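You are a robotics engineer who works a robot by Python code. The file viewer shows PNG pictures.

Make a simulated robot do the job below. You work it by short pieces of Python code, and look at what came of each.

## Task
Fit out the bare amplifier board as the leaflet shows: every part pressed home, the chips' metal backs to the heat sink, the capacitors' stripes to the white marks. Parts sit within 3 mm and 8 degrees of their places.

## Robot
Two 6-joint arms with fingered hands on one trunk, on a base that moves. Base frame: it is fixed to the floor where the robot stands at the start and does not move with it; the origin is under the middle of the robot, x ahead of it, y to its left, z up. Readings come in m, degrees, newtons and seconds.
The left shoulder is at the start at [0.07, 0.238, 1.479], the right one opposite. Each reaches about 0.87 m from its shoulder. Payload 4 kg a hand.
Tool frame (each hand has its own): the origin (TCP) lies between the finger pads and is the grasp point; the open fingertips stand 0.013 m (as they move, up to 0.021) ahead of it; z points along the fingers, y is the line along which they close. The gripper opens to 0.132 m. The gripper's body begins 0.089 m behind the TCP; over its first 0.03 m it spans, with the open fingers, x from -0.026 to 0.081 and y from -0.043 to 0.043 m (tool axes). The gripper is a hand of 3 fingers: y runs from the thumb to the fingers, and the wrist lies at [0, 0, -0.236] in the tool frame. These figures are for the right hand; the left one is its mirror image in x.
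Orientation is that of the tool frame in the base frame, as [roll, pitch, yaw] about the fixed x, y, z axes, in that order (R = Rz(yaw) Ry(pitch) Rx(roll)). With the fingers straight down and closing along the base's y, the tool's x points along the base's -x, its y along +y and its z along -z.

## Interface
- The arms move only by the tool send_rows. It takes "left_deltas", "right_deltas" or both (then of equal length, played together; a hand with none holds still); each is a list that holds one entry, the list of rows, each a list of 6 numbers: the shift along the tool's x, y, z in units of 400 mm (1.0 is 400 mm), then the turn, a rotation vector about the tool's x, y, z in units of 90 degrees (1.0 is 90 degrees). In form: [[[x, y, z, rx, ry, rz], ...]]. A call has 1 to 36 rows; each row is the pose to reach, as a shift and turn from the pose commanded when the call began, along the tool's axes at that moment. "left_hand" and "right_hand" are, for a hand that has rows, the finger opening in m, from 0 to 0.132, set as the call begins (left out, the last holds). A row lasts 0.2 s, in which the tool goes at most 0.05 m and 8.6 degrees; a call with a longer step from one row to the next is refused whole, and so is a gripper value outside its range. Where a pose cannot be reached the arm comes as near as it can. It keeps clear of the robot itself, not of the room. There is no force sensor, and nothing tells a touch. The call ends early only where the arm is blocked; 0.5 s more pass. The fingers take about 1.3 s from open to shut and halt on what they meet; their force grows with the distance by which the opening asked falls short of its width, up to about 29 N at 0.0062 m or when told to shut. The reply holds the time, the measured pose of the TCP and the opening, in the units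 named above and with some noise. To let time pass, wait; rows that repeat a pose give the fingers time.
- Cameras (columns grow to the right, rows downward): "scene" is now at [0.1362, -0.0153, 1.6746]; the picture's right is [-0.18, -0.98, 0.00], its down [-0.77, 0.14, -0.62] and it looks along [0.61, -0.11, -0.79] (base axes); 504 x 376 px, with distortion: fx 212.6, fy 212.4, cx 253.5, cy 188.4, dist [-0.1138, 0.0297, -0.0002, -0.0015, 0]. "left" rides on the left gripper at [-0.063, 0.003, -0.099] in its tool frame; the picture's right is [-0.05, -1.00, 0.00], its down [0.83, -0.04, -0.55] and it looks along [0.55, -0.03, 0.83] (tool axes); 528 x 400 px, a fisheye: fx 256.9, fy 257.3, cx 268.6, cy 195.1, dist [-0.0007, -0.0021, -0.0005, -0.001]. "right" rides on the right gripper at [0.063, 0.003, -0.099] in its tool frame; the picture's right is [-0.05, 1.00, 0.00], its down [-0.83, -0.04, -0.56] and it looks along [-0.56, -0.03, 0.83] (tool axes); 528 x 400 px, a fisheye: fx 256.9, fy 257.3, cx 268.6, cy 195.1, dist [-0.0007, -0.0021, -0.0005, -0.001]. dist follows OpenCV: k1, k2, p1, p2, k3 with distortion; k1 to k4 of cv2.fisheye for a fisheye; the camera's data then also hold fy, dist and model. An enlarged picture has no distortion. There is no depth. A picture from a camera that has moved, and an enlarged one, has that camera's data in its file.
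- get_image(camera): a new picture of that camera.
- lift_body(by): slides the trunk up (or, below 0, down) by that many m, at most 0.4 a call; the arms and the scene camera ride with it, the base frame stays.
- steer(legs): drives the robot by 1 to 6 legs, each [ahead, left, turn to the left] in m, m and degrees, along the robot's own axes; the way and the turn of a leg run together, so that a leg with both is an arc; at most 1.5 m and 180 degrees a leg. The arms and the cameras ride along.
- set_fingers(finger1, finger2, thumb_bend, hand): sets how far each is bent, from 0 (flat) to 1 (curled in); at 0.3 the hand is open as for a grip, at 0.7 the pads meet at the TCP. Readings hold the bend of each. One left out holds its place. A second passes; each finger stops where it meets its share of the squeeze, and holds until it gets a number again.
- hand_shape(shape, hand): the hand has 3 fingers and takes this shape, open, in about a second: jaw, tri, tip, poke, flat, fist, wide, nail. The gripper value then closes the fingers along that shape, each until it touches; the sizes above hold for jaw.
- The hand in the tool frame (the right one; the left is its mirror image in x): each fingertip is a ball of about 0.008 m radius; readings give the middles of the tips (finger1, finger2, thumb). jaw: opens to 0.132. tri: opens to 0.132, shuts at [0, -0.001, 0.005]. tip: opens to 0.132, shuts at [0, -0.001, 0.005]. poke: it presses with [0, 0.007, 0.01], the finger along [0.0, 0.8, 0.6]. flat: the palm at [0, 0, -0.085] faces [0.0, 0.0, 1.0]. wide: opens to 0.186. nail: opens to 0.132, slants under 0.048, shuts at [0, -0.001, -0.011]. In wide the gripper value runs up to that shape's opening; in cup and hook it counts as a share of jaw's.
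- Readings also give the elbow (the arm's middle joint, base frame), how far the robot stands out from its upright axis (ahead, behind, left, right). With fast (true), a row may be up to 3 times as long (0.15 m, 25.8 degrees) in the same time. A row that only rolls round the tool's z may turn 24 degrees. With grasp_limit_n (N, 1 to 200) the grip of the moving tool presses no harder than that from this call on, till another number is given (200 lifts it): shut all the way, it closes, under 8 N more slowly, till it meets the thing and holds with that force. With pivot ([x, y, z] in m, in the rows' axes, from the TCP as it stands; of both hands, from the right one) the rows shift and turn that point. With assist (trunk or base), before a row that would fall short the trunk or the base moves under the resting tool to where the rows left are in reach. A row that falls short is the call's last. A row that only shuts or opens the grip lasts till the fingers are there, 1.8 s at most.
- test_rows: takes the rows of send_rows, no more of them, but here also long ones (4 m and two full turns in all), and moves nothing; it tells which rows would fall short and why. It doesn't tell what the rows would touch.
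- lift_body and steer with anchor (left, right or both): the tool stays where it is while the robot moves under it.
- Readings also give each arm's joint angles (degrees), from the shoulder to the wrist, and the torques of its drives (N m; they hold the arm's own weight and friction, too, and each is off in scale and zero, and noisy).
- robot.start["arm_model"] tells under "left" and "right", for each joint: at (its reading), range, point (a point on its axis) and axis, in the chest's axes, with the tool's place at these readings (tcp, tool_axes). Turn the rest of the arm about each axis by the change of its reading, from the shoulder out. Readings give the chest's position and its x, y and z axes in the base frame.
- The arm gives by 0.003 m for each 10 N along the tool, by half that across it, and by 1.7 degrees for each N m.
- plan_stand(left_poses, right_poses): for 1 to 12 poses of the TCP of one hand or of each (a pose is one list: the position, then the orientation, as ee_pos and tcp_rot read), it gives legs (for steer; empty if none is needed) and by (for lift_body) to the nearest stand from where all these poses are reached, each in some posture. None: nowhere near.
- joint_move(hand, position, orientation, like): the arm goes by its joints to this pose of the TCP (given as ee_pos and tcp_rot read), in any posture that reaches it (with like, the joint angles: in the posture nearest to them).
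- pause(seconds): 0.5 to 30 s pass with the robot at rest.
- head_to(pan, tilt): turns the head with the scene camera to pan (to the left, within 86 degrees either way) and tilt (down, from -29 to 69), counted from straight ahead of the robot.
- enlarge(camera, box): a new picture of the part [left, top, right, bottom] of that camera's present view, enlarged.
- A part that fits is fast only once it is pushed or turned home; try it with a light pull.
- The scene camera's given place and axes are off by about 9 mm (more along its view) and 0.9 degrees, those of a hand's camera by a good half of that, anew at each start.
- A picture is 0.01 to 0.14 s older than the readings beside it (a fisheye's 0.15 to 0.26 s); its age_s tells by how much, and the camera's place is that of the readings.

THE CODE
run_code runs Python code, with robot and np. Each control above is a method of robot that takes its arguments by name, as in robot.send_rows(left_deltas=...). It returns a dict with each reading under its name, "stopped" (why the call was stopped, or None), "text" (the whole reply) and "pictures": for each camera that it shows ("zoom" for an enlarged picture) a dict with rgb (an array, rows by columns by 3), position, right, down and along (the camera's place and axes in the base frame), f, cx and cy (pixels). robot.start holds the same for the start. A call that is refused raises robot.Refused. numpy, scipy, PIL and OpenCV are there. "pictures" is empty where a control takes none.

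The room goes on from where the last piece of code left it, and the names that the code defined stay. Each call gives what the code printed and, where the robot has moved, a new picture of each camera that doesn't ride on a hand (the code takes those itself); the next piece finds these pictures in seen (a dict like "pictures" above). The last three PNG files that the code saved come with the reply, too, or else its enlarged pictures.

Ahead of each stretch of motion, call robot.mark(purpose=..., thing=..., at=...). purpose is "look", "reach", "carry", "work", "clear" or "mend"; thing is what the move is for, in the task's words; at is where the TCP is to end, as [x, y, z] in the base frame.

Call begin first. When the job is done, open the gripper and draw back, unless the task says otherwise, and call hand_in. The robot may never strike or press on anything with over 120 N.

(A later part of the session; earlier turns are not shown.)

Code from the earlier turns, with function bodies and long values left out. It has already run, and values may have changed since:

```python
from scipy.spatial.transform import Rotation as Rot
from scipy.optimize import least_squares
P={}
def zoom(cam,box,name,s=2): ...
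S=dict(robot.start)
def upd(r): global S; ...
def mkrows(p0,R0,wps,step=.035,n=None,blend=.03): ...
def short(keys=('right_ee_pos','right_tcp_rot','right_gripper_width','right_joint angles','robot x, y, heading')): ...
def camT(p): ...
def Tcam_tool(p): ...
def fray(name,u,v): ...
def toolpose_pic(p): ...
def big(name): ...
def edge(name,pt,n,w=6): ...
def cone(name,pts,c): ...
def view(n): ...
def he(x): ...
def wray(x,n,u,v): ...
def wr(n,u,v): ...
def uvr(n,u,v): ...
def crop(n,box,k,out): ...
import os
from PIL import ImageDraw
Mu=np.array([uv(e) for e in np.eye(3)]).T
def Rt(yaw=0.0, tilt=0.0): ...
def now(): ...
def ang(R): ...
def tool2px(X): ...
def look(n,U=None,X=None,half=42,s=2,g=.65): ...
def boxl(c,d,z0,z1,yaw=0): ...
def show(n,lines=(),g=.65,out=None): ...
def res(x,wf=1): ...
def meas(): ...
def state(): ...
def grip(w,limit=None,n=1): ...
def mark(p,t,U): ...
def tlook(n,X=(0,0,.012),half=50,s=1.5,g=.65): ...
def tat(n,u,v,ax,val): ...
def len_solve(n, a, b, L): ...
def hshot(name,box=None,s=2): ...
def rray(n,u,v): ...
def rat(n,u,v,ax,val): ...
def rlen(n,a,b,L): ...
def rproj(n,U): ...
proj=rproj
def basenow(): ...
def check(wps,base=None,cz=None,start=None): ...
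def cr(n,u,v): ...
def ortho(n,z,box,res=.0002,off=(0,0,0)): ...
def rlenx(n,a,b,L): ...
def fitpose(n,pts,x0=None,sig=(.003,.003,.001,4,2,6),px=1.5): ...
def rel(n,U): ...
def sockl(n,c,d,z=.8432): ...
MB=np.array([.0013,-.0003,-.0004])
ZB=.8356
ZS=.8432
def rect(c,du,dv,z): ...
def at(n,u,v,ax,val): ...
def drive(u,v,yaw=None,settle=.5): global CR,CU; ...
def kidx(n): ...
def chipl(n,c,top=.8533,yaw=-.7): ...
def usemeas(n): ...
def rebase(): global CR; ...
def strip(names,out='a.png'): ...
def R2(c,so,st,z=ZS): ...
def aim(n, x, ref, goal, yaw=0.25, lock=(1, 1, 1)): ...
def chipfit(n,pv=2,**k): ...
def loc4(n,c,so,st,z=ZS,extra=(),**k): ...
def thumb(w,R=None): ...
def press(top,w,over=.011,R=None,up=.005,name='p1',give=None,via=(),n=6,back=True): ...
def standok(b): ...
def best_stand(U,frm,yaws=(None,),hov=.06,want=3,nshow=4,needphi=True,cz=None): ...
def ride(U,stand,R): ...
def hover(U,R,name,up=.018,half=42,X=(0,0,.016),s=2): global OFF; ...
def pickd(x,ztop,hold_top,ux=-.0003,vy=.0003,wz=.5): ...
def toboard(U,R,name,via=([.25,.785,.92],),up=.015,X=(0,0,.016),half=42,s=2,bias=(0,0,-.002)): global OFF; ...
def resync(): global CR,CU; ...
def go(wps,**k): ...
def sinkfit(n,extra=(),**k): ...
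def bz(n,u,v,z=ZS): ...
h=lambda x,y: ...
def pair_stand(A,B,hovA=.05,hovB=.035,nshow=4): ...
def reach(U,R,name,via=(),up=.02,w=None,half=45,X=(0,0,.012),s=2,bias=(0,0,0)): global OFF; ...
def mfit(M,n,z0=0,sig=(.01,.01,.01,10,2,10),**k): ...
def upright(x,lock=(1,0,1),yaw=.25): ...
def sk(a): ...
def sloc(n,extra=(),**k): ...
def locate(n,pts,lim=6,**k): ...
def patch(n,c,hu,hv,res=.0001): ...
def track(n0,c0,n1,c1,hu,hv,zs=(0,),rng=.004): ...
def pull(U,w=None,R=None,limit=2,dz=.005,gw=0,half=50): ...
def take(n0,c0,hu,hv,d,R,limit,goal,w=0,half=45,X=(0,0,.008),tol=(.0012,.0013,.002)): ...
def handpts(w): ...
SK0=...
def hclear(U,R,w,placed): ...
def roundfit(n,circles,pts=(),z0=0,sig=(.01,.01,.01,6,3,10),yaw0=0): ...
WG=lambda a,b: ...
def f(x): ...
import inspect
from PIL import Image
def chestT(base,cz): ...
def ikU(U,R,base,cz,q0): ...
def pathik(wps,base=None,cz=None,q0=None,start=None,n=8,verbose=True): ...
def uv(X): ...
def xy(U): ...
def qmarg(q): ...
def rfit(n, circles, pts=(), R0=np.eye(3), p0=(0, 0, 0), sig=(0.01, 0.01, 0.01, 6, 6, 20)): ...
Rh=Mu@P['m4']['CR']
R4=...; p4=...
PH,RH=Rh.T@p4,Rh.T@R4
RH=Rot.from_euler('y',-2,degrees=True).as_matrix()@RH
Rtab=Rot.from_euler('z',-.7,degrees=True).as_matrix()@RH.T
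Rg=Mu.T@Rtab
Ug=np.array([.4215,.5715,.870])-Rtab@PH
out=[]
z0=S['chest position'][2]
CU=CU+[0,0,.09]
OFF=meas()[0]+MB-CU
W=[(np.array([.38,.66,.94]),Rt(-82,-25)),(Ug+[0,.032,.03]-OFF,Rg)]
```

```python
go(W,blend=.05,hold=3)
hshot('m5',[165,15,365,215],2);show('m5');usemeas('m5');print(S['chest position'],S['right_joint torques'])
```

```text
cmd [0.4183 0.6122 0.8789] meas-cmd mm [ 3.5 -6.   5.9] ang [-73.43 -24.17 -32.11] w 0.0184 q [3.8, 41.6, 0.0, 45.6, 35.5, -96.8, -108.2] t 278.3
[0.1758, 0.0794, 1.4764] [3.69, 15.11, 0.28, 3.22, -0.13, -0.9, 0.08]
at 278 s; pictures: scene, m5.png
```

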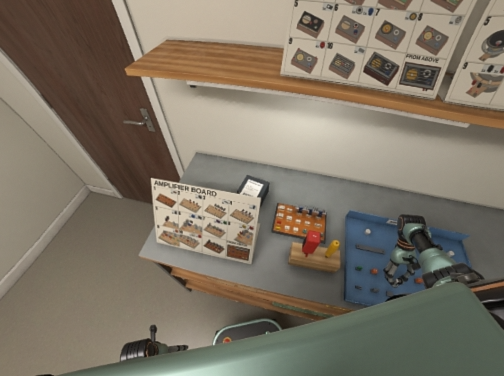

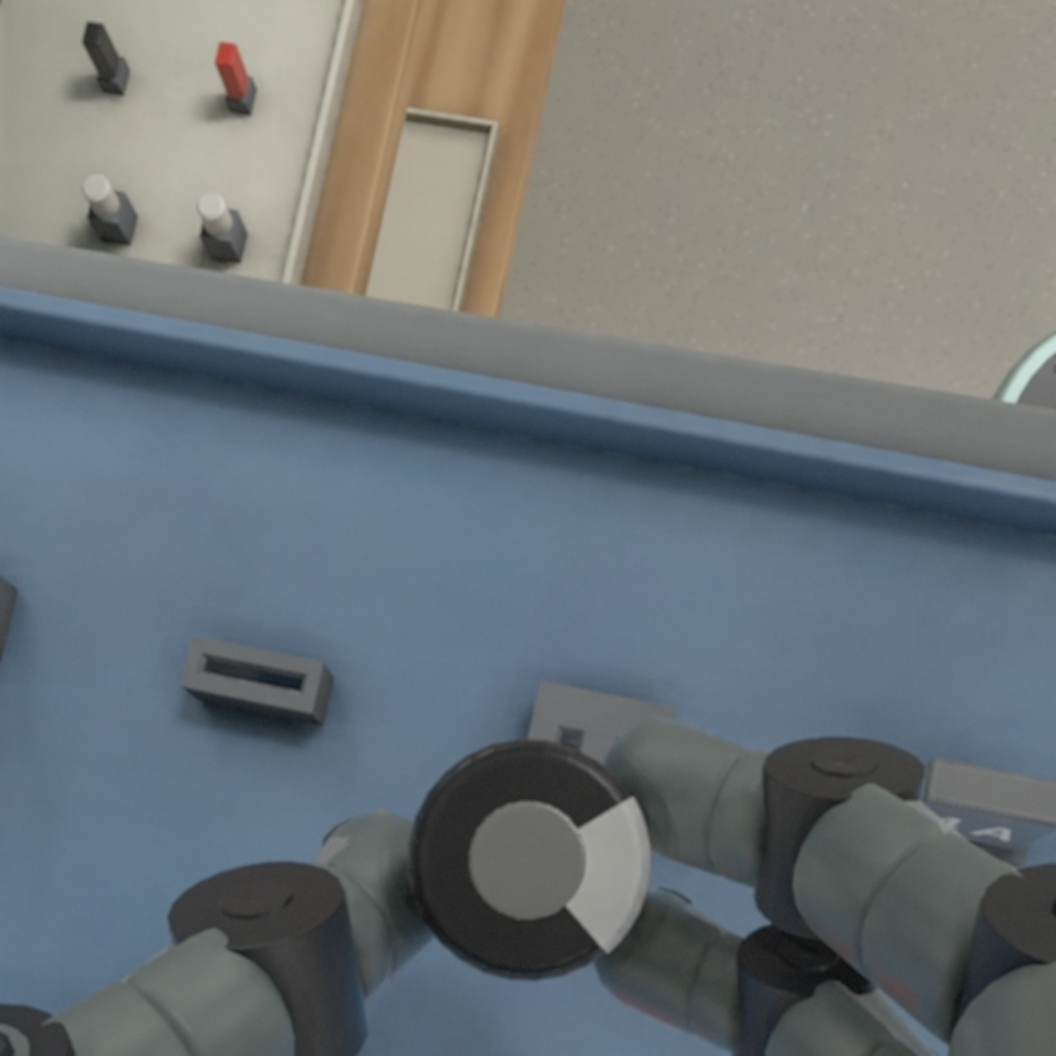

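```python
hshot('m6',[195,115,305,225],2);show('m6');usemeas('m6')
zoom('scene',[372,252,432,304],'sc2',2)
print(meas()[0])
```

```text
[0.4218 0.6062 0.8848]
at 278 s; pictures: m6.png, sc2.png
```

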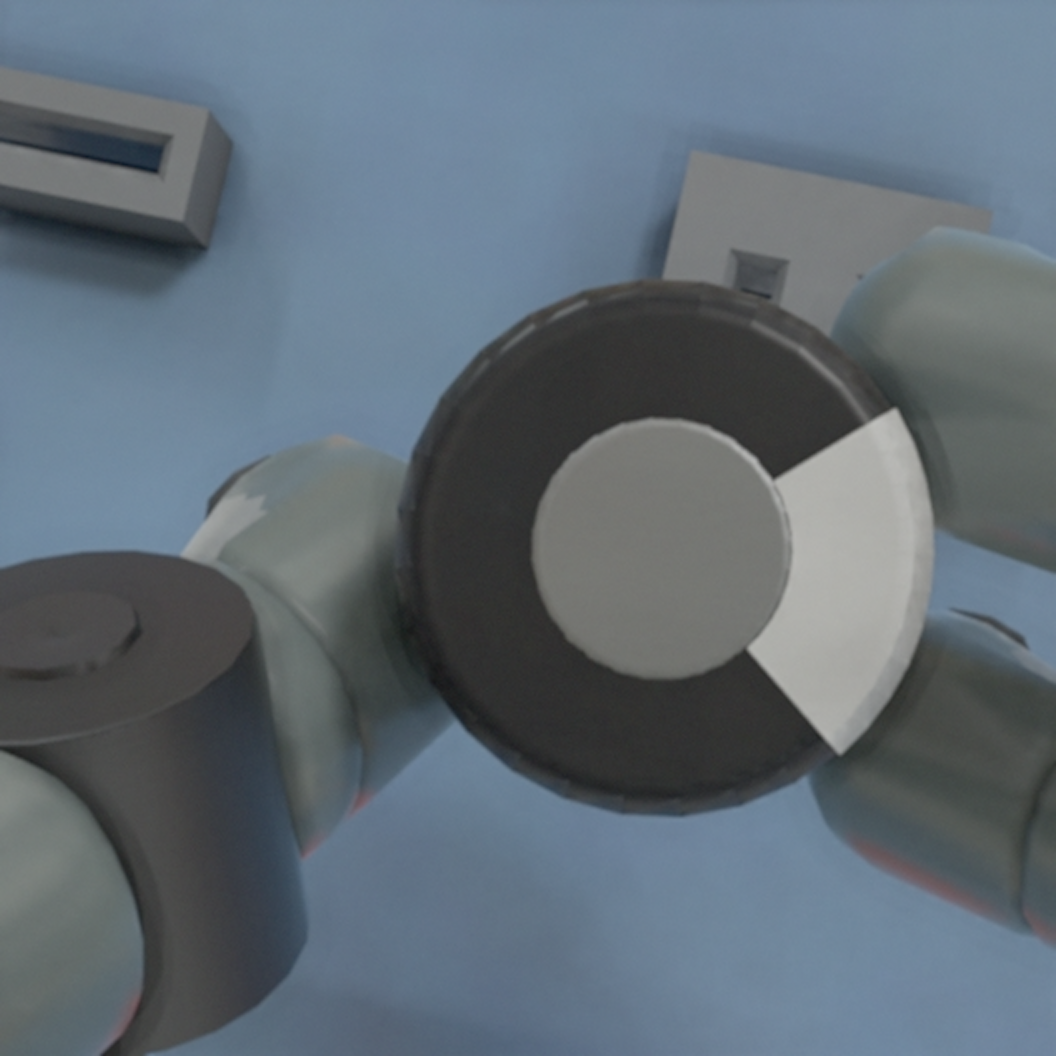

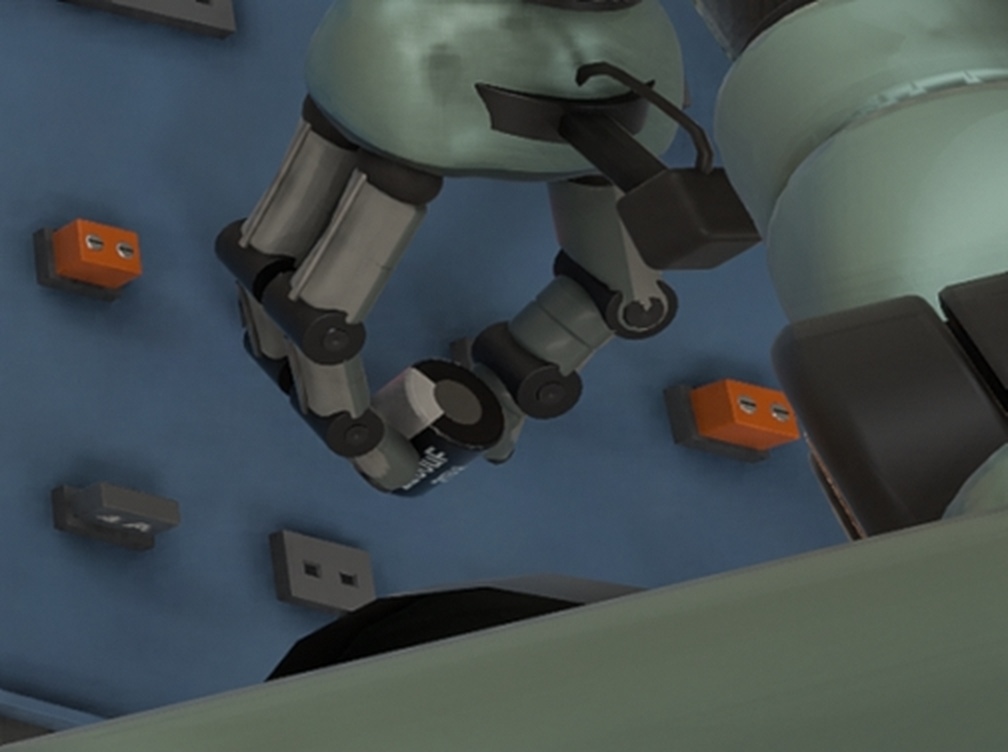

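```python
Rh=Mu@P['m6']['CR']
p6,R6=rfit('m6',[([(531,548),(662,418),(792,548),(662,679),(570,456),(570,640),(748,648)],.0061,0),([(395,548),(660,280),(660,815),(473,358),(473,738)],.0126,-.001)],WG((840,755),(895,408)),Rh@RH,Rh@PH,sig=(.01,.01,.01,3,3,3))
print(Rh.T@p6,R6.round(3))
m=meas()[0]+MB;dz=.8318-m[2]
for nm,px in {'FR':(692,151),'FL':(991,212),'hR_fr':(730,249),'hR_fl':(789,260),'hL_fr':(859,275),'chipFL':(208,109),'chipBL':(184,221)}.items(): print(nm,m+rat('m6',*px,'z',dz))
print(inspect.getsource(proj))
def capl(c,R,r=.0125):
    a=np.linspace(0,2*np.pi,40);cir=lambda r,z:np.c_[r*np.cos(a),r*np.sin(a),a*0+z]
    return [cir(.0061,0)@R.T+c,cir(.0126,-.001)@R.T+c,cir(r,-.0375)@R.T+c]+[np.array([[s_*.005,0,-.0375],[s_*.005,0,-.044]])@R.T+c for s_ in(1,-1)]
def overlay(n,lines,shift,box,k=3,out='o.png'):
    im=Image.fromarray((255*(np.clip(big(n),0,255)/255)**.55).astype(np.uint8)).crop(box);im=im.resize((im.width*k,im.height*k),Image.BICUBIC);d=ImageDraw.Draw(im)
    for j,L in enumerate(lines):
        for l in L: d.line([tuple(x) for x in (proj(n,np.array(l))+shift-box[:2]+.5)*k-.5],fill=[(255,0,0),(0,255,0),(255,255,0)][j%3])
    im.save(out)
c=m+p6;sh=np.array([459,402])-proj('sc2',c[None])[0];print(sh,proj('sc2',np.array([[.4165,.5715,.8318],[.4265,.5715,.8318]]))+sh)
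overlay('sc2',[capl(c,R6)],sh,(250,330,570,630))
```

```text
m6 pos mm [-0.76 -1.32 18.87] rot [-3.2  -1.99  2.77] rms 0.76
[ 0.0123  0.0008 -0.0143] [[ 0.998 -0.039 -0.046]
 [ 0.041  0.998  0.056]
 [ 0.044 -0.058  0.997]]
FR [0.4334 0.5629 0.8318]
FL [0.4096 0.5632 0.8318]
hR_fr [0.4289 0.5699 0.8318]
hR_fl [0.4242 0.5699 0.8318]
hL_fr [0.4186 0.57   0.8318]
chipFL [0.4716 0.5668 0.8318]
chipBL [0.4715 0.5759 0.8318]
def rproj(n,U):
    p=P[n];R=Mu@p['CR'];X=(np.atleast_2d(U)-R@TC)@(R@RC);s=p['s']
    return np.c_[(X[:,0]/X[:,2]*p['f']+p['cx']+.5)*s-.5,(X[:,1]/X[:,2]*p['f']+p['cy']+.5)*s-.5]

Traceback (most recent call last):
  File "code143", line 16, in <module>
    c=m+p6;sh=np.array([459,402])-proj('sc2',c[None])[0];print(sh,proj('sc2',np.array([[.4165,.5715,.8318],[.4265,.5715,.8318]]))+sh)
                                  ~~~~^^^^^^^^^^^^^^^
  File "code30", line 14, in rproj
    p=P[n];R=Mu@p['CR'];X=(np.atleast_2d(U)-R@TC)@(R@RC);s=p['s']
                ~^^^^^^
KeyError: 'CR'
at 278 s; pictures: none, as the robot has not moved
```

```python
def sproj(n,U):
    p=P[n];X=np.atleast_2d(U)@Mu-np.array(p['position']);X=np.c_[X@p['right'],X@p['down'],X@p['along']];s=p['s']
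    return np.c_[(X[:,0]/X[:,2]*p['f']+p['cx']+.5)*s-.5,(X[:,1]/X[:,2]*p['f']+p['cy']+.5)*s-.5]
def overlay(n,lines,shift,box,k=3,out='o.png'):
    im=Image.fromarray((255*(np.clip(big(n),0,255)/255)**.55).astype(np.uint8)).crop(box);im=im.resize((im.width*k,im.height*k),Image.BICUBIC);d=ImageDraw.Draw(im)
    for j,L in enumerate(lines):
        for l in L: d.line([tuple(x) for x in (sproj(n,np.array(l))+shift-box[:2]+.5)*k-.5],fill=[(255,0,0),(0,255,0),(255,255,0)][j%3])
    im.save(out)
c=m+p6;sh=np.array([459,402])-sproj('sc2',c[None])[0];print(sh,sproj('sc2',np.array([[.4165,.5722,.8318],[.4265,.5722,.8318]]))+sh)
overlay('sc2',[capl(c,np.eye(3))],sh,(340,330,540,530),k=5)
overlay('sc2',[],sh,(340,330,540,530),k=5,out='o2.png')
```

```text
[-113.4641  -82.6413] [[307.1788 573.6193]
 [345.2081 583.5382]]
at 278 s; pictures: o.png, o2.png
```

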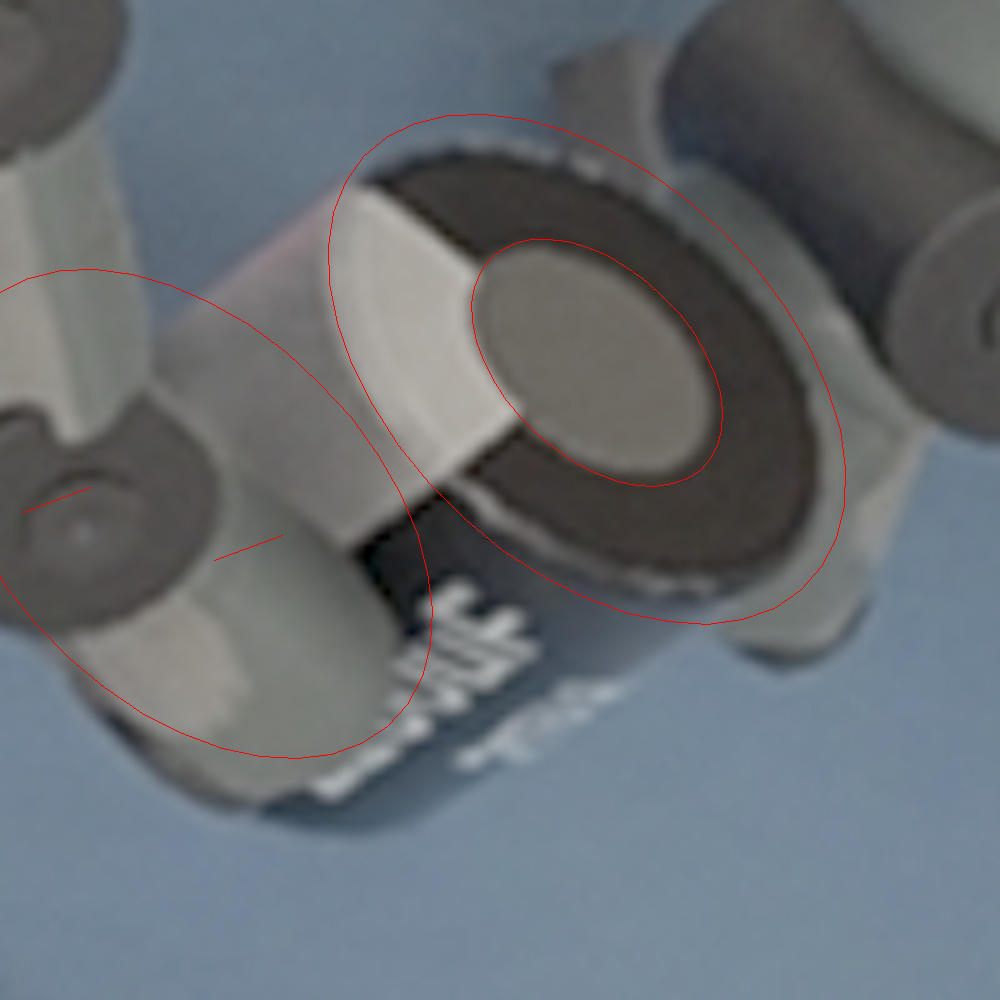

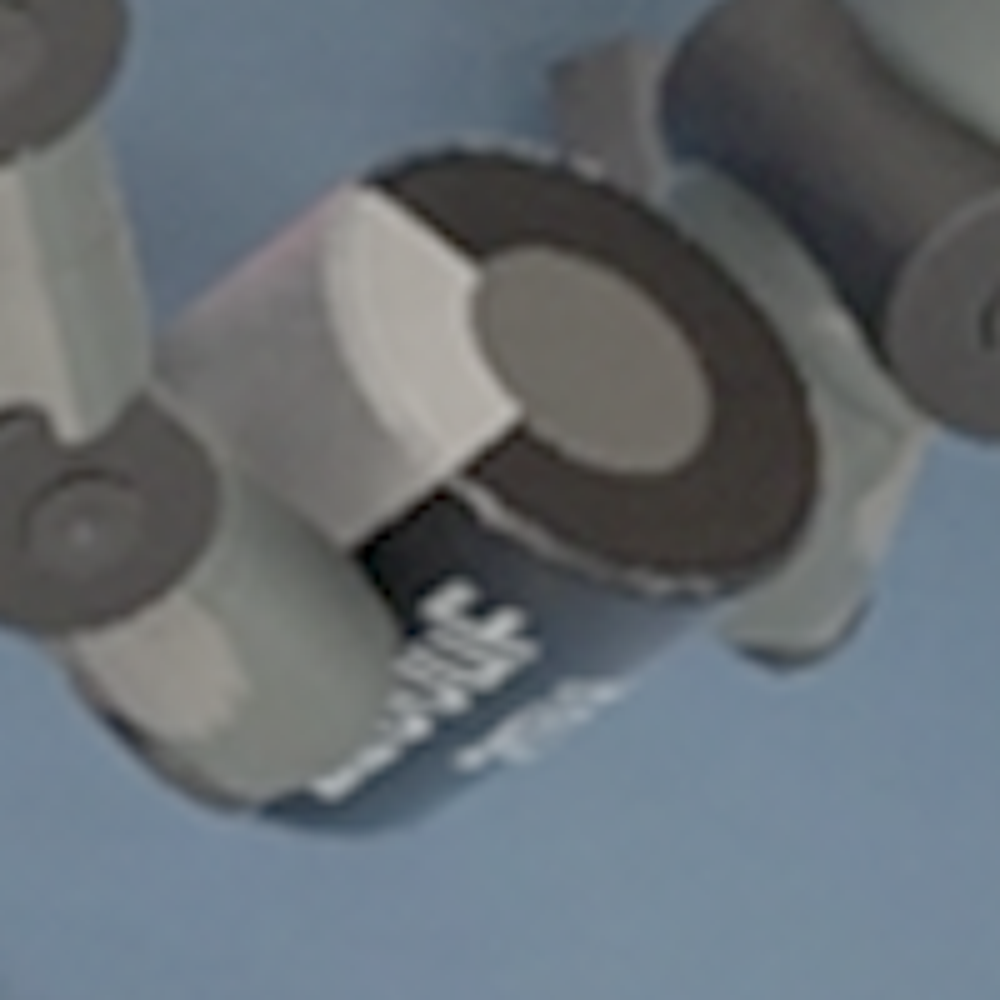

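```python
def sfit(n,c,shift,bot,side=(),r=.0122):
    # tilt of a cylinder with its top centre at c from points on its bottom rim (scene picture)
    a=np.linspace(0,2*np.pi,720)
    def f(x):
        R=Rot.from_rotvec(np.radians([x[0],x[1],0]));C=sproj(n,R.apply(np.c_[r*np.cos(a),r*np.sin(a),a*0-.0375])+c)+shift
        out=[np.linalg.norm(C-p,axis=1).min() for p in bot];A=sproj(n,np.array([c,c+R.apply([0,0,-.0375])]));d=A[1]-A[0];d/=np.linalg.norm(d)
        for p,q in side: e=np.array(q)-p;out.append(d[0]*e[1]-d[1]*e[0])
        return out
    s=least_squares(f,[-5,0],diff_step=None,x_scale=1,jac='3-point');print('tilt u,v',s.x.round(1),np.round(s.fun,1));return s.x
k5=lambda p:np.array(p)/5+[340,330]
sfit('sc2',c,sh,[k5(p) for p in [(260,812),(300,828),(350,835),(400,822)]],[(k5((700,622)),k5((425,808))),(k5((340,190)),k5((165,325)))])
grip(.009,limit=24,n=10)
hshot('m7',[195,115,305,225],2);show('m7');usemeas('m7');zoom('scene',[382,262,422,300],'sc3',2)
```

```text
tilt u,v [-6.2 -3.8] [ 0.1  0.6  0.4  1.7  0.5 -2.4]
cmd [0.4183 0.6122 0.8789] meas-cmd mm [ 3.5 -6.   6.1] ang [-73.49 -24.19 -32.1 ] w 0.0186 q [3.8, 41.6, 0.0, 45.6, 35.6, -96.8, -108.1] t 280.5
tips [[0.0116, 0.0162, 0.0035], [-0.0121, 0.014, 0.0044], [-0.0003, -0.0169, 0.0039]] [0.66, 0.67, 0.64]
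at 281 s; pictures: scene, m7.png, sc3.png
```

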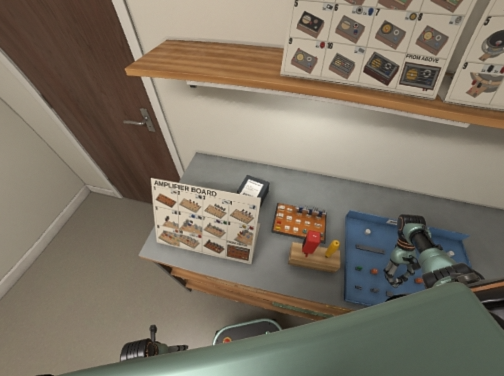

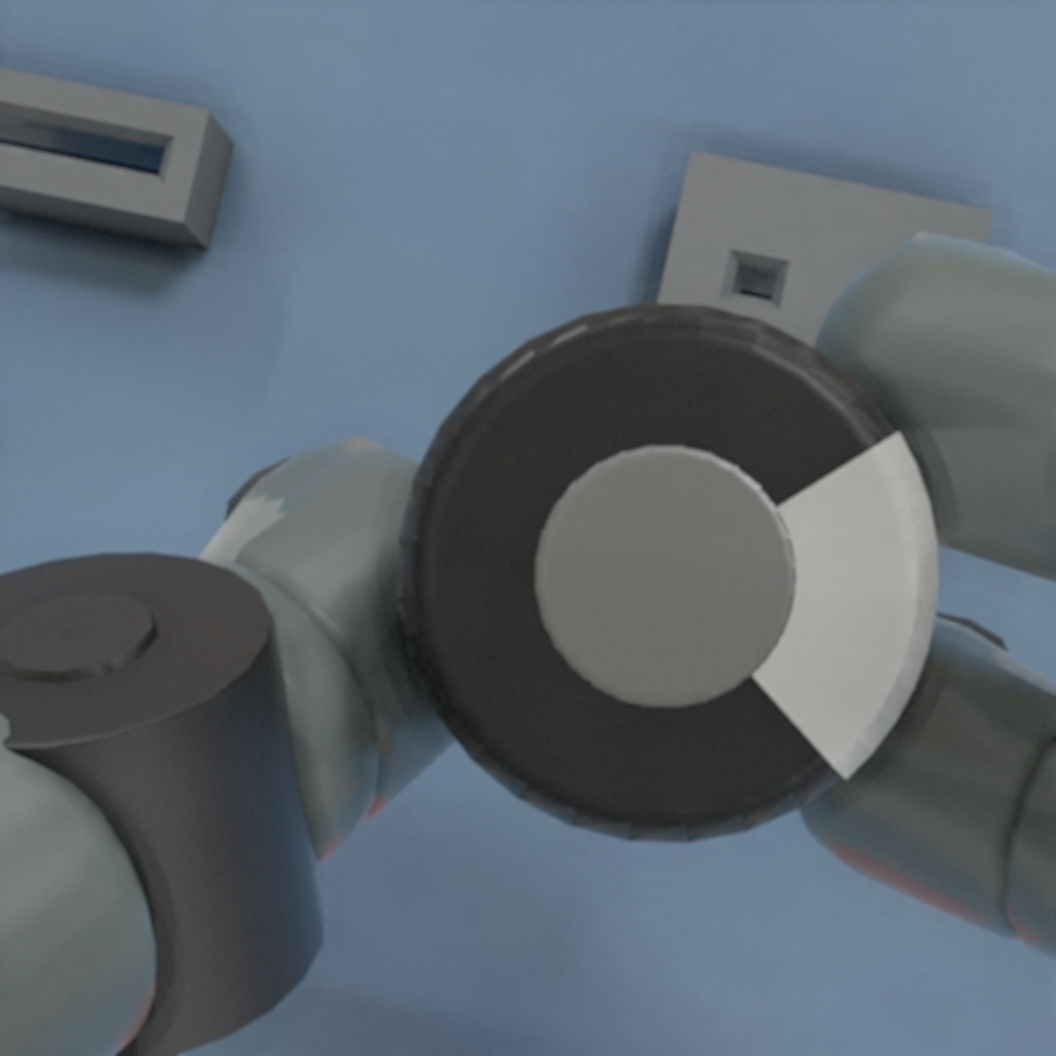

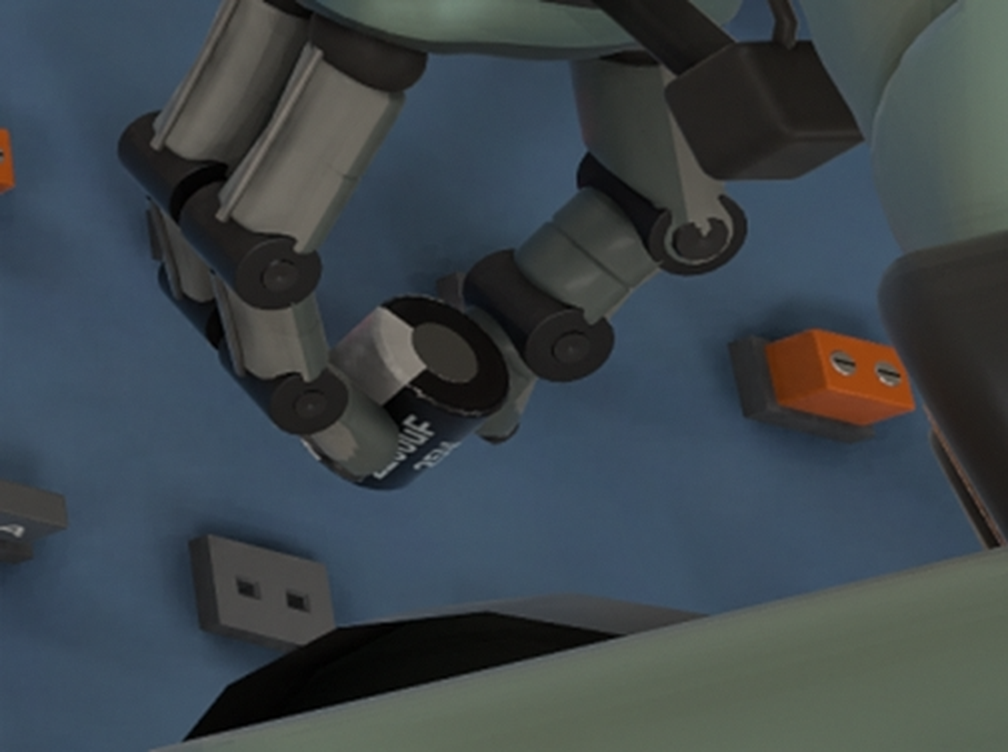

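```python
Rh=Mu@P['m7']['CR']
p7,R7=rfit('m7',[([(535,575),(666,445),(796,575),(666,706),(574,483),(574,667),(752,675)],.0061,0),([(399,575),(664,305),(664,841),(477,385),(477,765)],.0126,-.001)],WG((847,779),(901,431)),R6,p6,sig=(.01,.01,.01,3,3,3))
print(Rh.T@p7)
for cz in (1.39,1.36):
  for lean in (0,-5,-9):
    print(cz,lean);pathik([((-.056,.86,.885),Rt(-76,lean)),((-.056,.86,.858),Rt(-76,lean))],cz=cz,q0=[40,2,0,50,2,-92,-80],start=((-.056,.86,.885),Rt(-76,lean)),n=1)
```

```text
m7 pos mm [-1.26 -0.14 19.04] rot [-1.29  0.12  0.45] rms 0.87
[ 0.0114  0.001  -0.0152]
1.39 0
 at [-0.056  0.86   0.885] q [ 43.   2.   0.  42.   2. -85. -81.] err 0.0 clr 0.064 elbow [0.066 0.573 1.177]
 at [-0.056  0.86   0.858] q [ 45.   2.   0.  33.   1. -78. -81.] err 0.0 clr 0.062 elbow [0.061 0.581 1.188]
 min [ 43.   2.   0.  33.   1. -85. -81.] max [ 45.   2.   0.  42.   2. -78. -81.] maxstep 10.0 err 0.0 clr 0.062
1.39 -5
 at [-0.056  0.86   0.885] q [ 51.   3.   0.  27.   4. -83. -82.] err 0.0 clr 0.09 elbow [0.057 0.6   1.214]
 at [-0.056  0.86   0.858] q [ 57.   3.   0.  11.   4. -72. -83.] err 3.8 clr 0.095 elbow [0.05  0.614 1.242]
 min [ 51.   3.   0.  11.   4. -83. -83.] max [ 57.   3.   0.  27.   4. -72. -82.] maxstep 16.0 err 3.8 clr 0.09
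1.39 -9
 at [-0.056  0.86   0.885] q [ 59.   3.   0.  11.   5. -78. -84.] err 5.5 clr 0.11 elbow [0.05  0.621 1.255]
 at [-0.056  0.86   0.858] q [ 57.   3.   0.  11.   5. -74. -84.] err 13.4 clr 0.101 elbow [0.052 0.616 1.243]
 min [ 57.   3.   0.  11.   5. -78. -84.] max [ 59.   3.   0.  11.   5. -74. -84.] maxstep 4.0 err 13.4 clr 0.101
1.36 0
 at [-0.056  0.86   0.885] q [ 42.   2.   0.  50.   2. -92. -81.] err 0.0 clr 0.039 elbow [0.068 0.569 1.142]
 at [-0.056  0.86   0.858] q [ 43.   2.   0.  43.   2. -86. -81.] err 0.0 clr 0.034 elbow [0.066 0.572 1.146]
 min [ 42.   2.   0.  43.   2. -92. -81.] max [ 43.   2.   0.  50.   2. -86. -81.] maxstep 7.0 err 0.0 clr 0.034
1.36 -5
 at [-0.056  0.86   0.885] q [ 48.   3.   0.  38.   4. -91. -82.] err 0.0 clr 0.059 elbow [0.062 0.591 1.169]
 at [-0.056  0.86   0.858] q [ 51.   3.   0.  29.   4. -84. -82.] err 0.0 clr 0.06 elbow [0.058 0.598 1.181]
 min [ 48.   3.   0.  29.   4. -91. -82.] max [ 51.   3.   0.  38.   4. -84. -82.] maxstep 10.0 err 0.0 clr 0.059
1.36 -9
 at [-0.056  0.86   0.885] q [ 56.   3.   0.  23.   5. -88. -83.] err 0.0 clr 0.088 elbow [0.055 0.613 1.207]
 at [-0.056  0.86   0.858] q [ 60.   3.   0.  11.   5. -78. -84.] err 4.6 clr 0.094 elbow [0.05  0.622 1.226]
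 min [ 56.   3.   0.  11.   5. -88. -84.] max [ 60.   3.   0.  23.   5. -78. -83.] maxstep 12.0 err 4.6 clr 0.088
at 281 s; pictures: none, as the robot has not moved
```

```python
mark('mend','capacitor back to socket C1',[-.0562,.859,.862])
W=[(np.array([.38,.67,.925]),Rt(-78,-25)),(np.array([.21,.785,.93]),Rt(-76,-8))]
pathik(W);go(W,blend=.05,hold=0,limit=200)
upd(robot.lift_body(by=-.115,anchor='right'));print(S['text'][:200]);state();print(S['chest position'],S['right_fingertips'])
hshot('m8',[195,115,305,225],2);show('m8');usemeas('m8')
```

```text
at [0.38  0.67  0.925] q [   1.   48.    0.   58.   52.  -95. -102.] err 0.0 clr 0.219 elbow [0.358 0.479 1.263]
 at [0.21  0.785 0.93 ] q [ 15.  31.   0.  66.  32. -92. -92.] err 0.0 clr 0.149 elbow [0.263 0.51  1.22 ]
 min [   1.   31.    0.   44.   32.  -97. -109.] max [ 15.  48.   0.  66.  52. -92. -92.] maxstep 3.0 err 0.0 clr 0.149
cmd [0.21  0.785 0.93 ] meas-cmd mm [ 0.7 -6.7  2.2] ang [-76.09  -6.53  -5.91] w 0.0184 q [13.3, 31.4, 0.0, 69.1, 32.0, -93.3, -89.9] t 283.2
clock: 285.4
left_ee_pos: [0.0897, 0.4116, 0.6033]
left_tcp_rot: [180.0, -0.1, -140.3]
left_gripper_width: 0.1319
left_shape: jaw
left_bend: [0.3, 0.3, 0.3]
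left_fingertips: [[-0.0118, 0.0744, 0.0053]
cmd [0.21  0.785 0.93 ] meas-cmd mm [-0.1 -5.9  3.4] ang [-76.11  -6.49  -5.84] w 0.0184 q [12.6, 40.6, 0.0, 86.5, 42.8, -107.6, -80.8] t 285.4
[0.1752, 0.0803, 1.367] [[0.0116, 0.0162, 0.0035], [-0.0121, 0.014, 0.0044], [0.0008, -0.017, 0.0033]]
at 285 s; pictures: scene, m8.png
```

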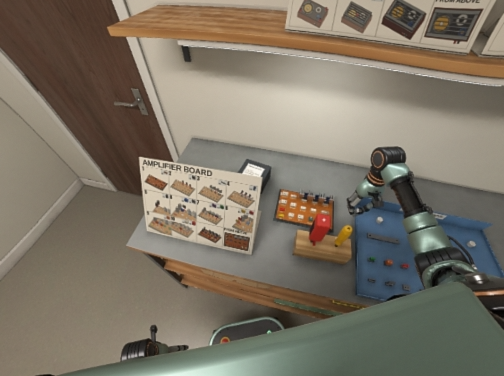

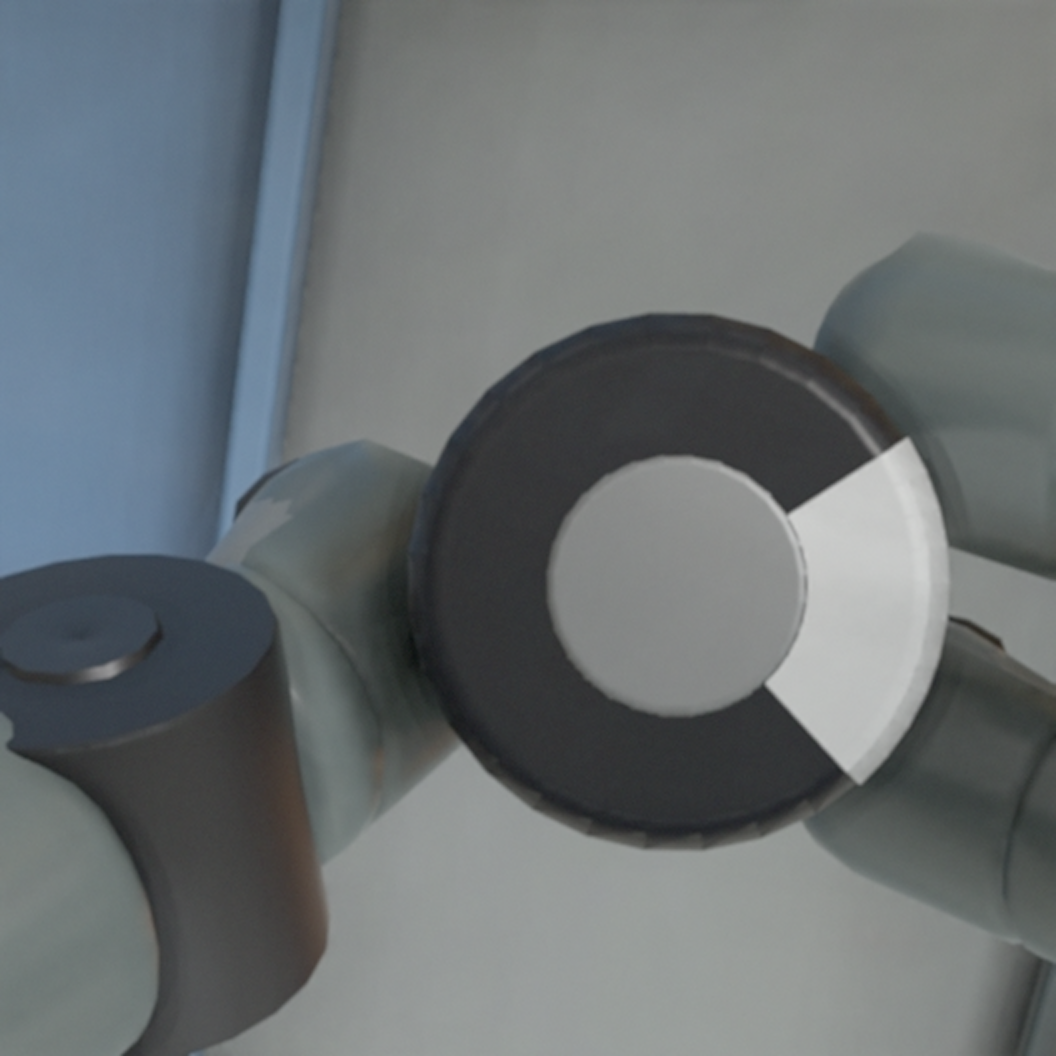

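```python
Rh=Mu@P['m8']['CR']
p8,R8=rfit('m8',[([(546,585),(677,455),(807,585),(677,717),(585,493),(585,677),(765,684)],.0061,0),([(409,583),(675,313),(675,851),(487,393),(487,775)],.0126,-.001)],WG((860,785),(908,436)),Rh@(Mu@P['m7']['CR']).T@R7,Rh@(Mu@P['m7']['CR']).T@p7,sig=(.01,.01,.01,3,3,3))
print(Rh.T@p8,R8.round(3))
zoom('scene',[338,186,378,218],'sc4',2);overlay('sc4',[],np.zeros(2),(0,0,1008,752),k=1,out='o2.png');os.remove('sc4.png')
```

```text
m8 pos mm [ 1.04 -8.71 16.86] rot [-2.03 -1.02  1.13] rms 0.69
[ 0.011   0.0015 -0.0155] [[ 0.994 -0.04   0.098]
 [ 0.073  0.928 -0.365]
 [-0.077  0.37   0.926]]
at 285 s; pictures: o2.png
```

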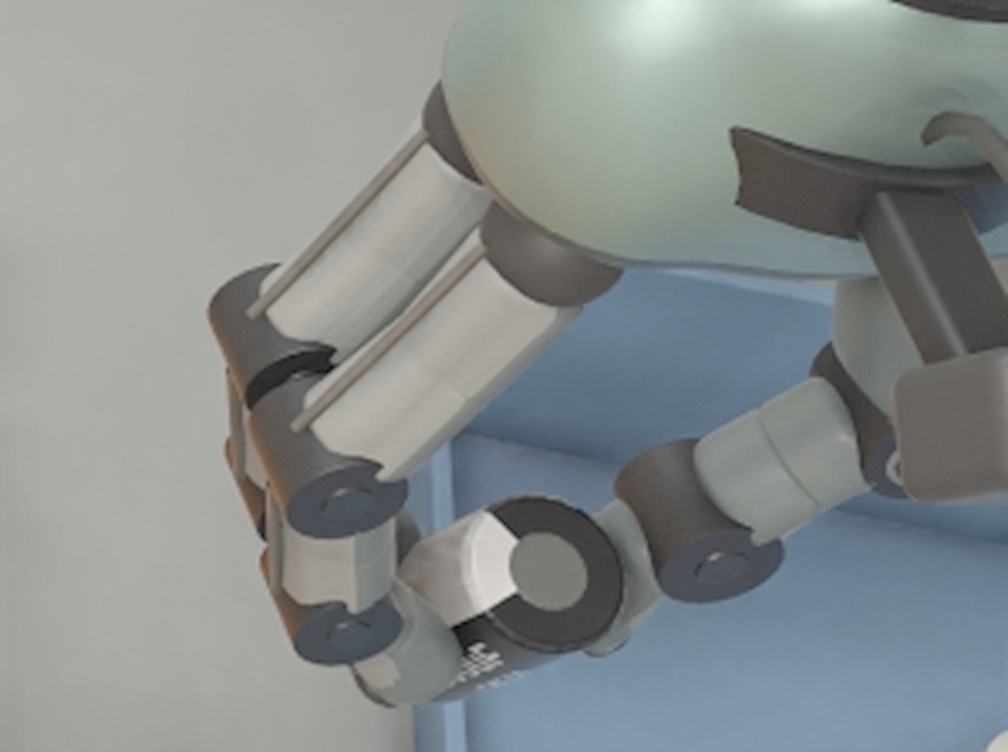

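```python
c=meas()[0]+MB+p8;sh=np.array([549,572])-sproj('sc4',c[None])[0]
yawc=np.degrees(np.arctan2(-(Rh.T@R8)[0,0],-(Rh.T@R8)[1,0]));print('in hand',(Rh.T@R8).round(3))
def capR(phi,psi=0,roll=14):
    # cap axes in the tool frame: phi = lean of the top toward +x, psi toward +y, roll about the axis
    B=np.array([[0,-1,0],[-1,0,0],[0,0,-1.]])
    return Rot.from_euler('xy',[psi,-phi],degrees=True).as_matrix()@B@Rot.from_euler('z',-roll,degrees=True).as_matrix()
print(capR(30).round(3))
for phi in (18,24,30,36):
  for psi in (-3,0,3):
    R_=Rh@capR(phi,psi);A=sproj('sc4',np.array([c,c+R_@[0,0,-.0375]]));d=A[1]-A[0];print(phi,psi,np.degrees(np.arctan2(d[1],-d[0])).round(1),np.linalg.norm(d).round(0),end=' | ')
  print()
overlay('sc4',[capl(c,Rh@capR(24)),capl(c,Rh@capR(32))],sh,(330,450,660,750),k=3)
```

```text
in hand [[ 0.155 -0.851  0.502]
 [-0.985 -0.172  0.013]
 [ 0.075 -0.497 -0.864]]
[[ 0.21  -0.84   0.5  ]
 [-0.97  -0.242  0.   ]
 [ 0.121 -0.485 -0.866]]
18 -3 32.9 160.0 | 18 0 35.6 150.0 | 18 3 38.7 140.0 | 
24 -3 24.2 153.0 | 24 0 26.4 142.0 | 24 3 28.9 131.0 | 
30 -3 14.8 148.0 | 30 0 16.2 136.0 | 30 3 18.0 124.0 | 
36 -3 4.9 146.0 | 36 0 5.5 134.0 | 36 3 6.2 121.0 |
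at 285 s; pictures: o.png
```

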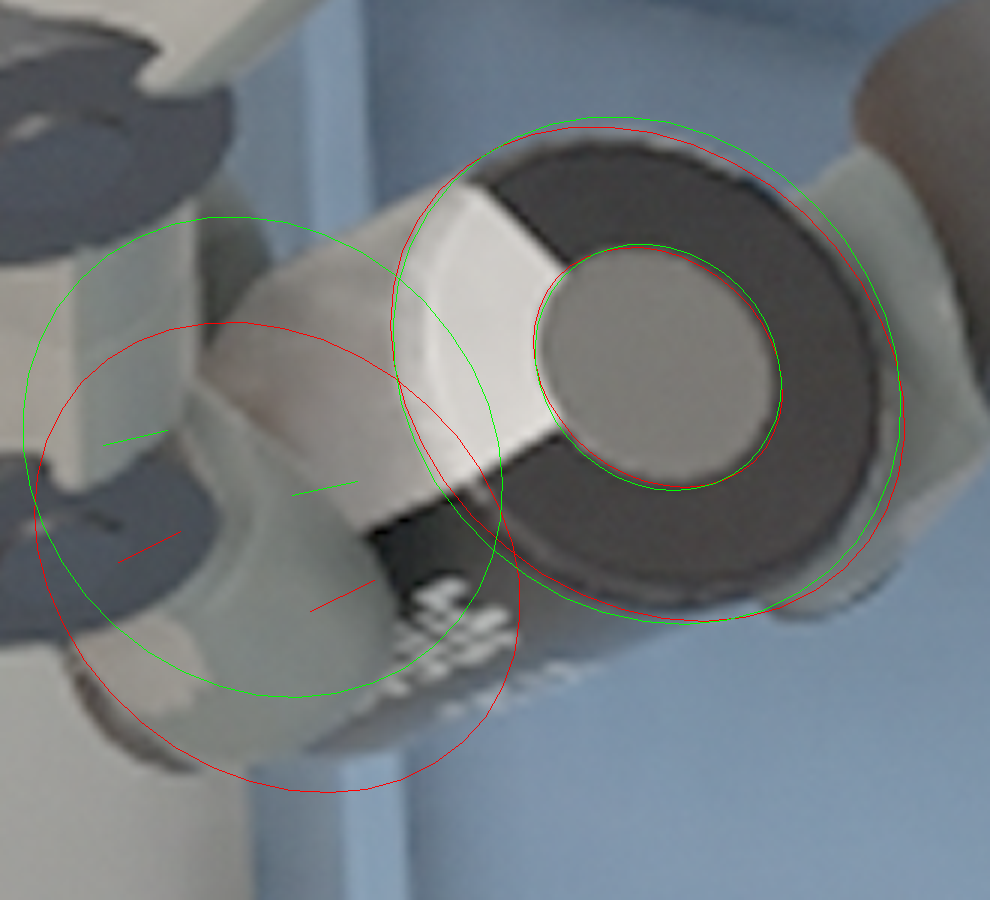

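```python
OFF=np.array([.0035,-.0058,-.0003]);Rq=Rt(-80,-3)
W=[(np.array([.15,.808,.93])-OFF,Rt(-78,-4)),(np.array([-.01,.815,.922])-OFF,Rq),(np.array([-.0535,.836,.905])-OFF,Rq),(np.array([-.0535,.838,.884])-OFF,Rq)]
pathik(W);go(W,blend=.03,hold=3)
hshot('m9',[175,70,355,250],2);show('m9');usemeas('m9')
T0=meas()[0]+MB;print(T0)
for k,p_ in {'C2 FR':(-.04485,.8089,ZS),'C2 FL':(-.06735,.8089,ZS),'C2hR':(-.0511,.8173,ZS),'BL':(-.076,.8812,ZB),'BRf':(-.0317,.8509,ZS)}.items(): print(k,rproj('m9',np.array(p_)-T0).round(0))
```

```text
at [0.146 0.814 0.93 ] q [  21.   29.    0.   81.   29. -107.  -81.] err 0.0 clr 0.077 elbow [0.242 0.532 1.117]
 at [-0.014  0.821  0.922] q [  32.    6.    0.   71.    7. -106.  -77.] err 0.0 clr 0.026 elbow [0.105 0.542 1.115]
 at [-0.057  0.842  0.905] q [ 40.   2.   0.  55.   3. -98. -76.] err 0.0 clr 0.043 elbow [0.069 0.563 1.143]
 at [-0.057  0.844  0.884] q [ 41.   2.   0.  50.   3. -93. -77.] err 0.0 clr 0.042 elbow [0.068 0.566 1.146]
 min [  15.    2.    0.   50.    3. -109.  -82.] max [ 41.  38.   0.  84.  40. -93. -76.] maxstep 3.0 err 0.0 clr 0.024
cmd [-0.057   0.8438  0.8843] meas-cmd mm [ 0.8 -7.6 -0.3] ang [-79.87  -2.12  -2.38] w 0.0184 q [38.5, 1.6, 0.0, 54.3, 2.1, -95.6, -76.3] t 288.4
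[-0.0549  0.8359  0.8836]
C2 FR [[471. 272.]]
C2 FL [[670. 299.]]
C2hR [[518. 355.]]
BL [[639. 805.]]
BRf [[336. 601.]]
at 288 s; pictures: scene, m9.png
```

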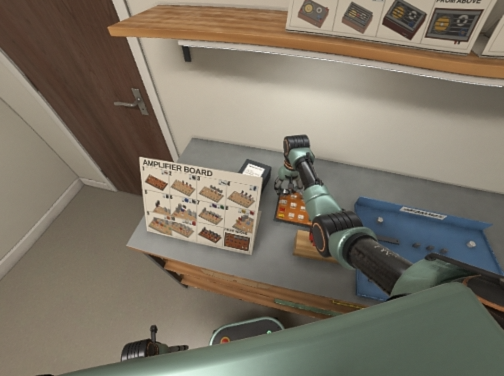

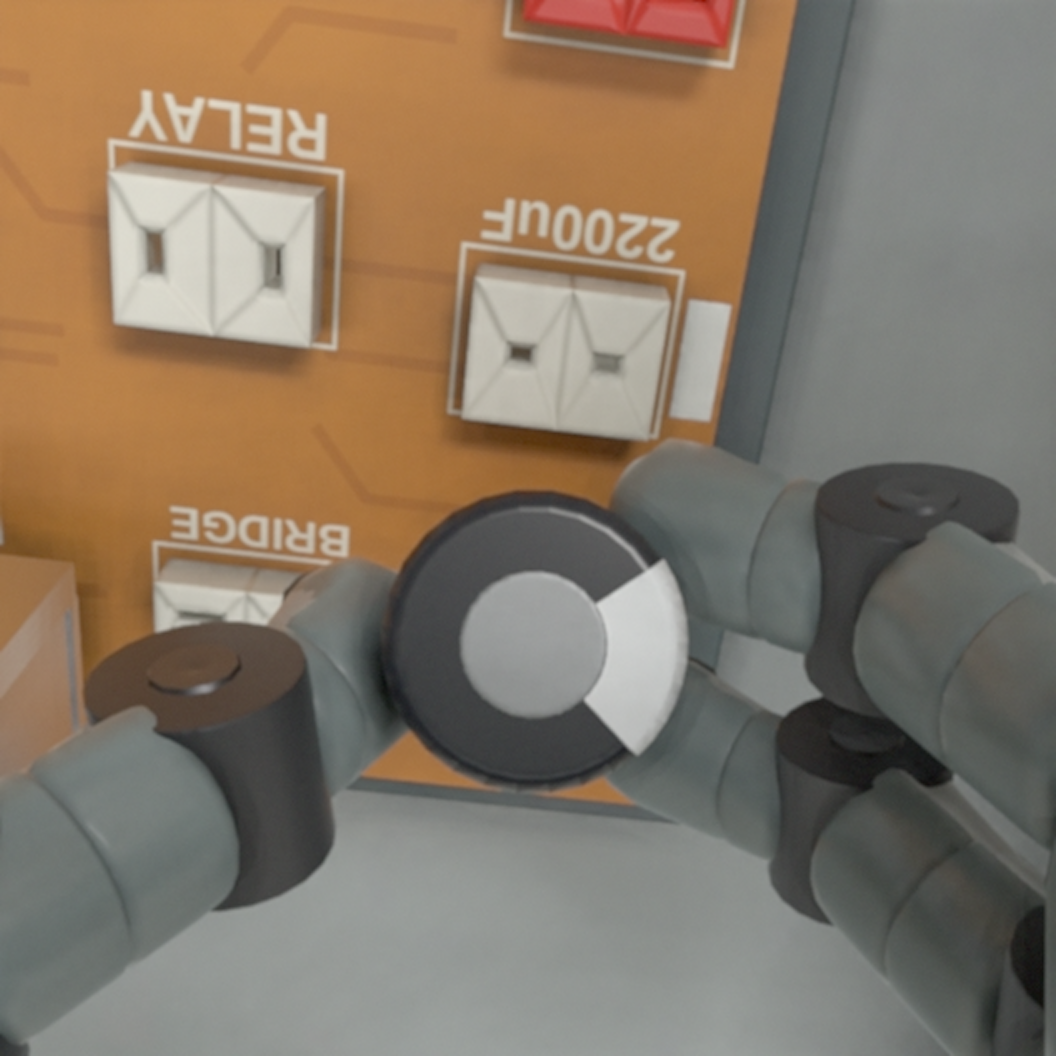

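```python
c2=rect(SK0['C2'],.0225,.0168,ZS)
T=locate('m9',[(c2['nf'],(476,277)),(c2['ff'],(671,301)),(c2['nb'],(463,419)),(c2['fb'],(651,440))]);OFF=T-CU
for nm,px,z_ in [('RLfr',(110,177),ZS),('RLfl',(322,199),ZS),('RLbr',(114,323),ZS),('RLbl',(312,346),ZS),('C2o fr',(464,244),ZB),('C2o fl',(684,271),ZB),('C2o br',(449,412),ZB),('RLo fl',(343,171),ZB),('RLo bl',(335,348),ZB),('BRo fr',(155,543),ZB)]: print(nm,bz('m9',*px,z_))
mark('mend','capacitor: swing it upright against the socket side',[-.0548,.8505,.8665])
go([np.array([-.0535,.8395,.8667])-OFF],n=4,hold=1,limit=3)
go([np.array([-.0545,.8485,.8667])-OFF],n=7,hold=1)
hshot('m10',[175,70,355,250],2);show('m10');usemeas('m10');print(S['right_fingertips'],meas()[0]+MB)
```

```text
m9 TCP in board frame [-0.0544  0.8356  0.8848] minus reading [ 0.5 -0.3  1.2] minus cmd [ 2.6 -8.2  0.5] rms 2.0
RLfr [-0.0044  0.8039]
RLfl [-0.0273  0.8032]
RLbr [-0.0042  0.8196]
RLbl [-0.0268  0.8193]
C2o fr [-0.0429  0.8073]
C2o fl [-0.0689  0.807 ]
C2o br [-0.0429  0.8272]
RLo fl [-0.0285  0.8012]
RLo bl [-0.0285  0.8212]
BRo fr [-0.0062  0.8494]
cmd [-0.0561  0.8477  0.8662] meas-cmd mm [ 1.1 -6.1 -0.3] ang [-79.9   -2.14  -2.36] w 0.018 q [40.1, 1.9, 0.0, 48.4, 2.3, -91.4, -76.7] t 289.7
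cmd [-0.0571  0.8567  0.8662] meas-cmd mm [-0.4 -8.1 -0.3] ang [-79.92  -2.14  -2.4 ] w 0.018 q [42.6, 1.9, 0.0, 44.1, 2.2, -89.5, -76.8] t 291.4
[[0.012, 0.0171, 0.0045], [-0.0117, 0.0148, 0.005], [-0.0002, -0.0191, 0.0034]] [-0.0562  0.8484  0.8656]
at 291 s; pictures: scene, m10.png
```

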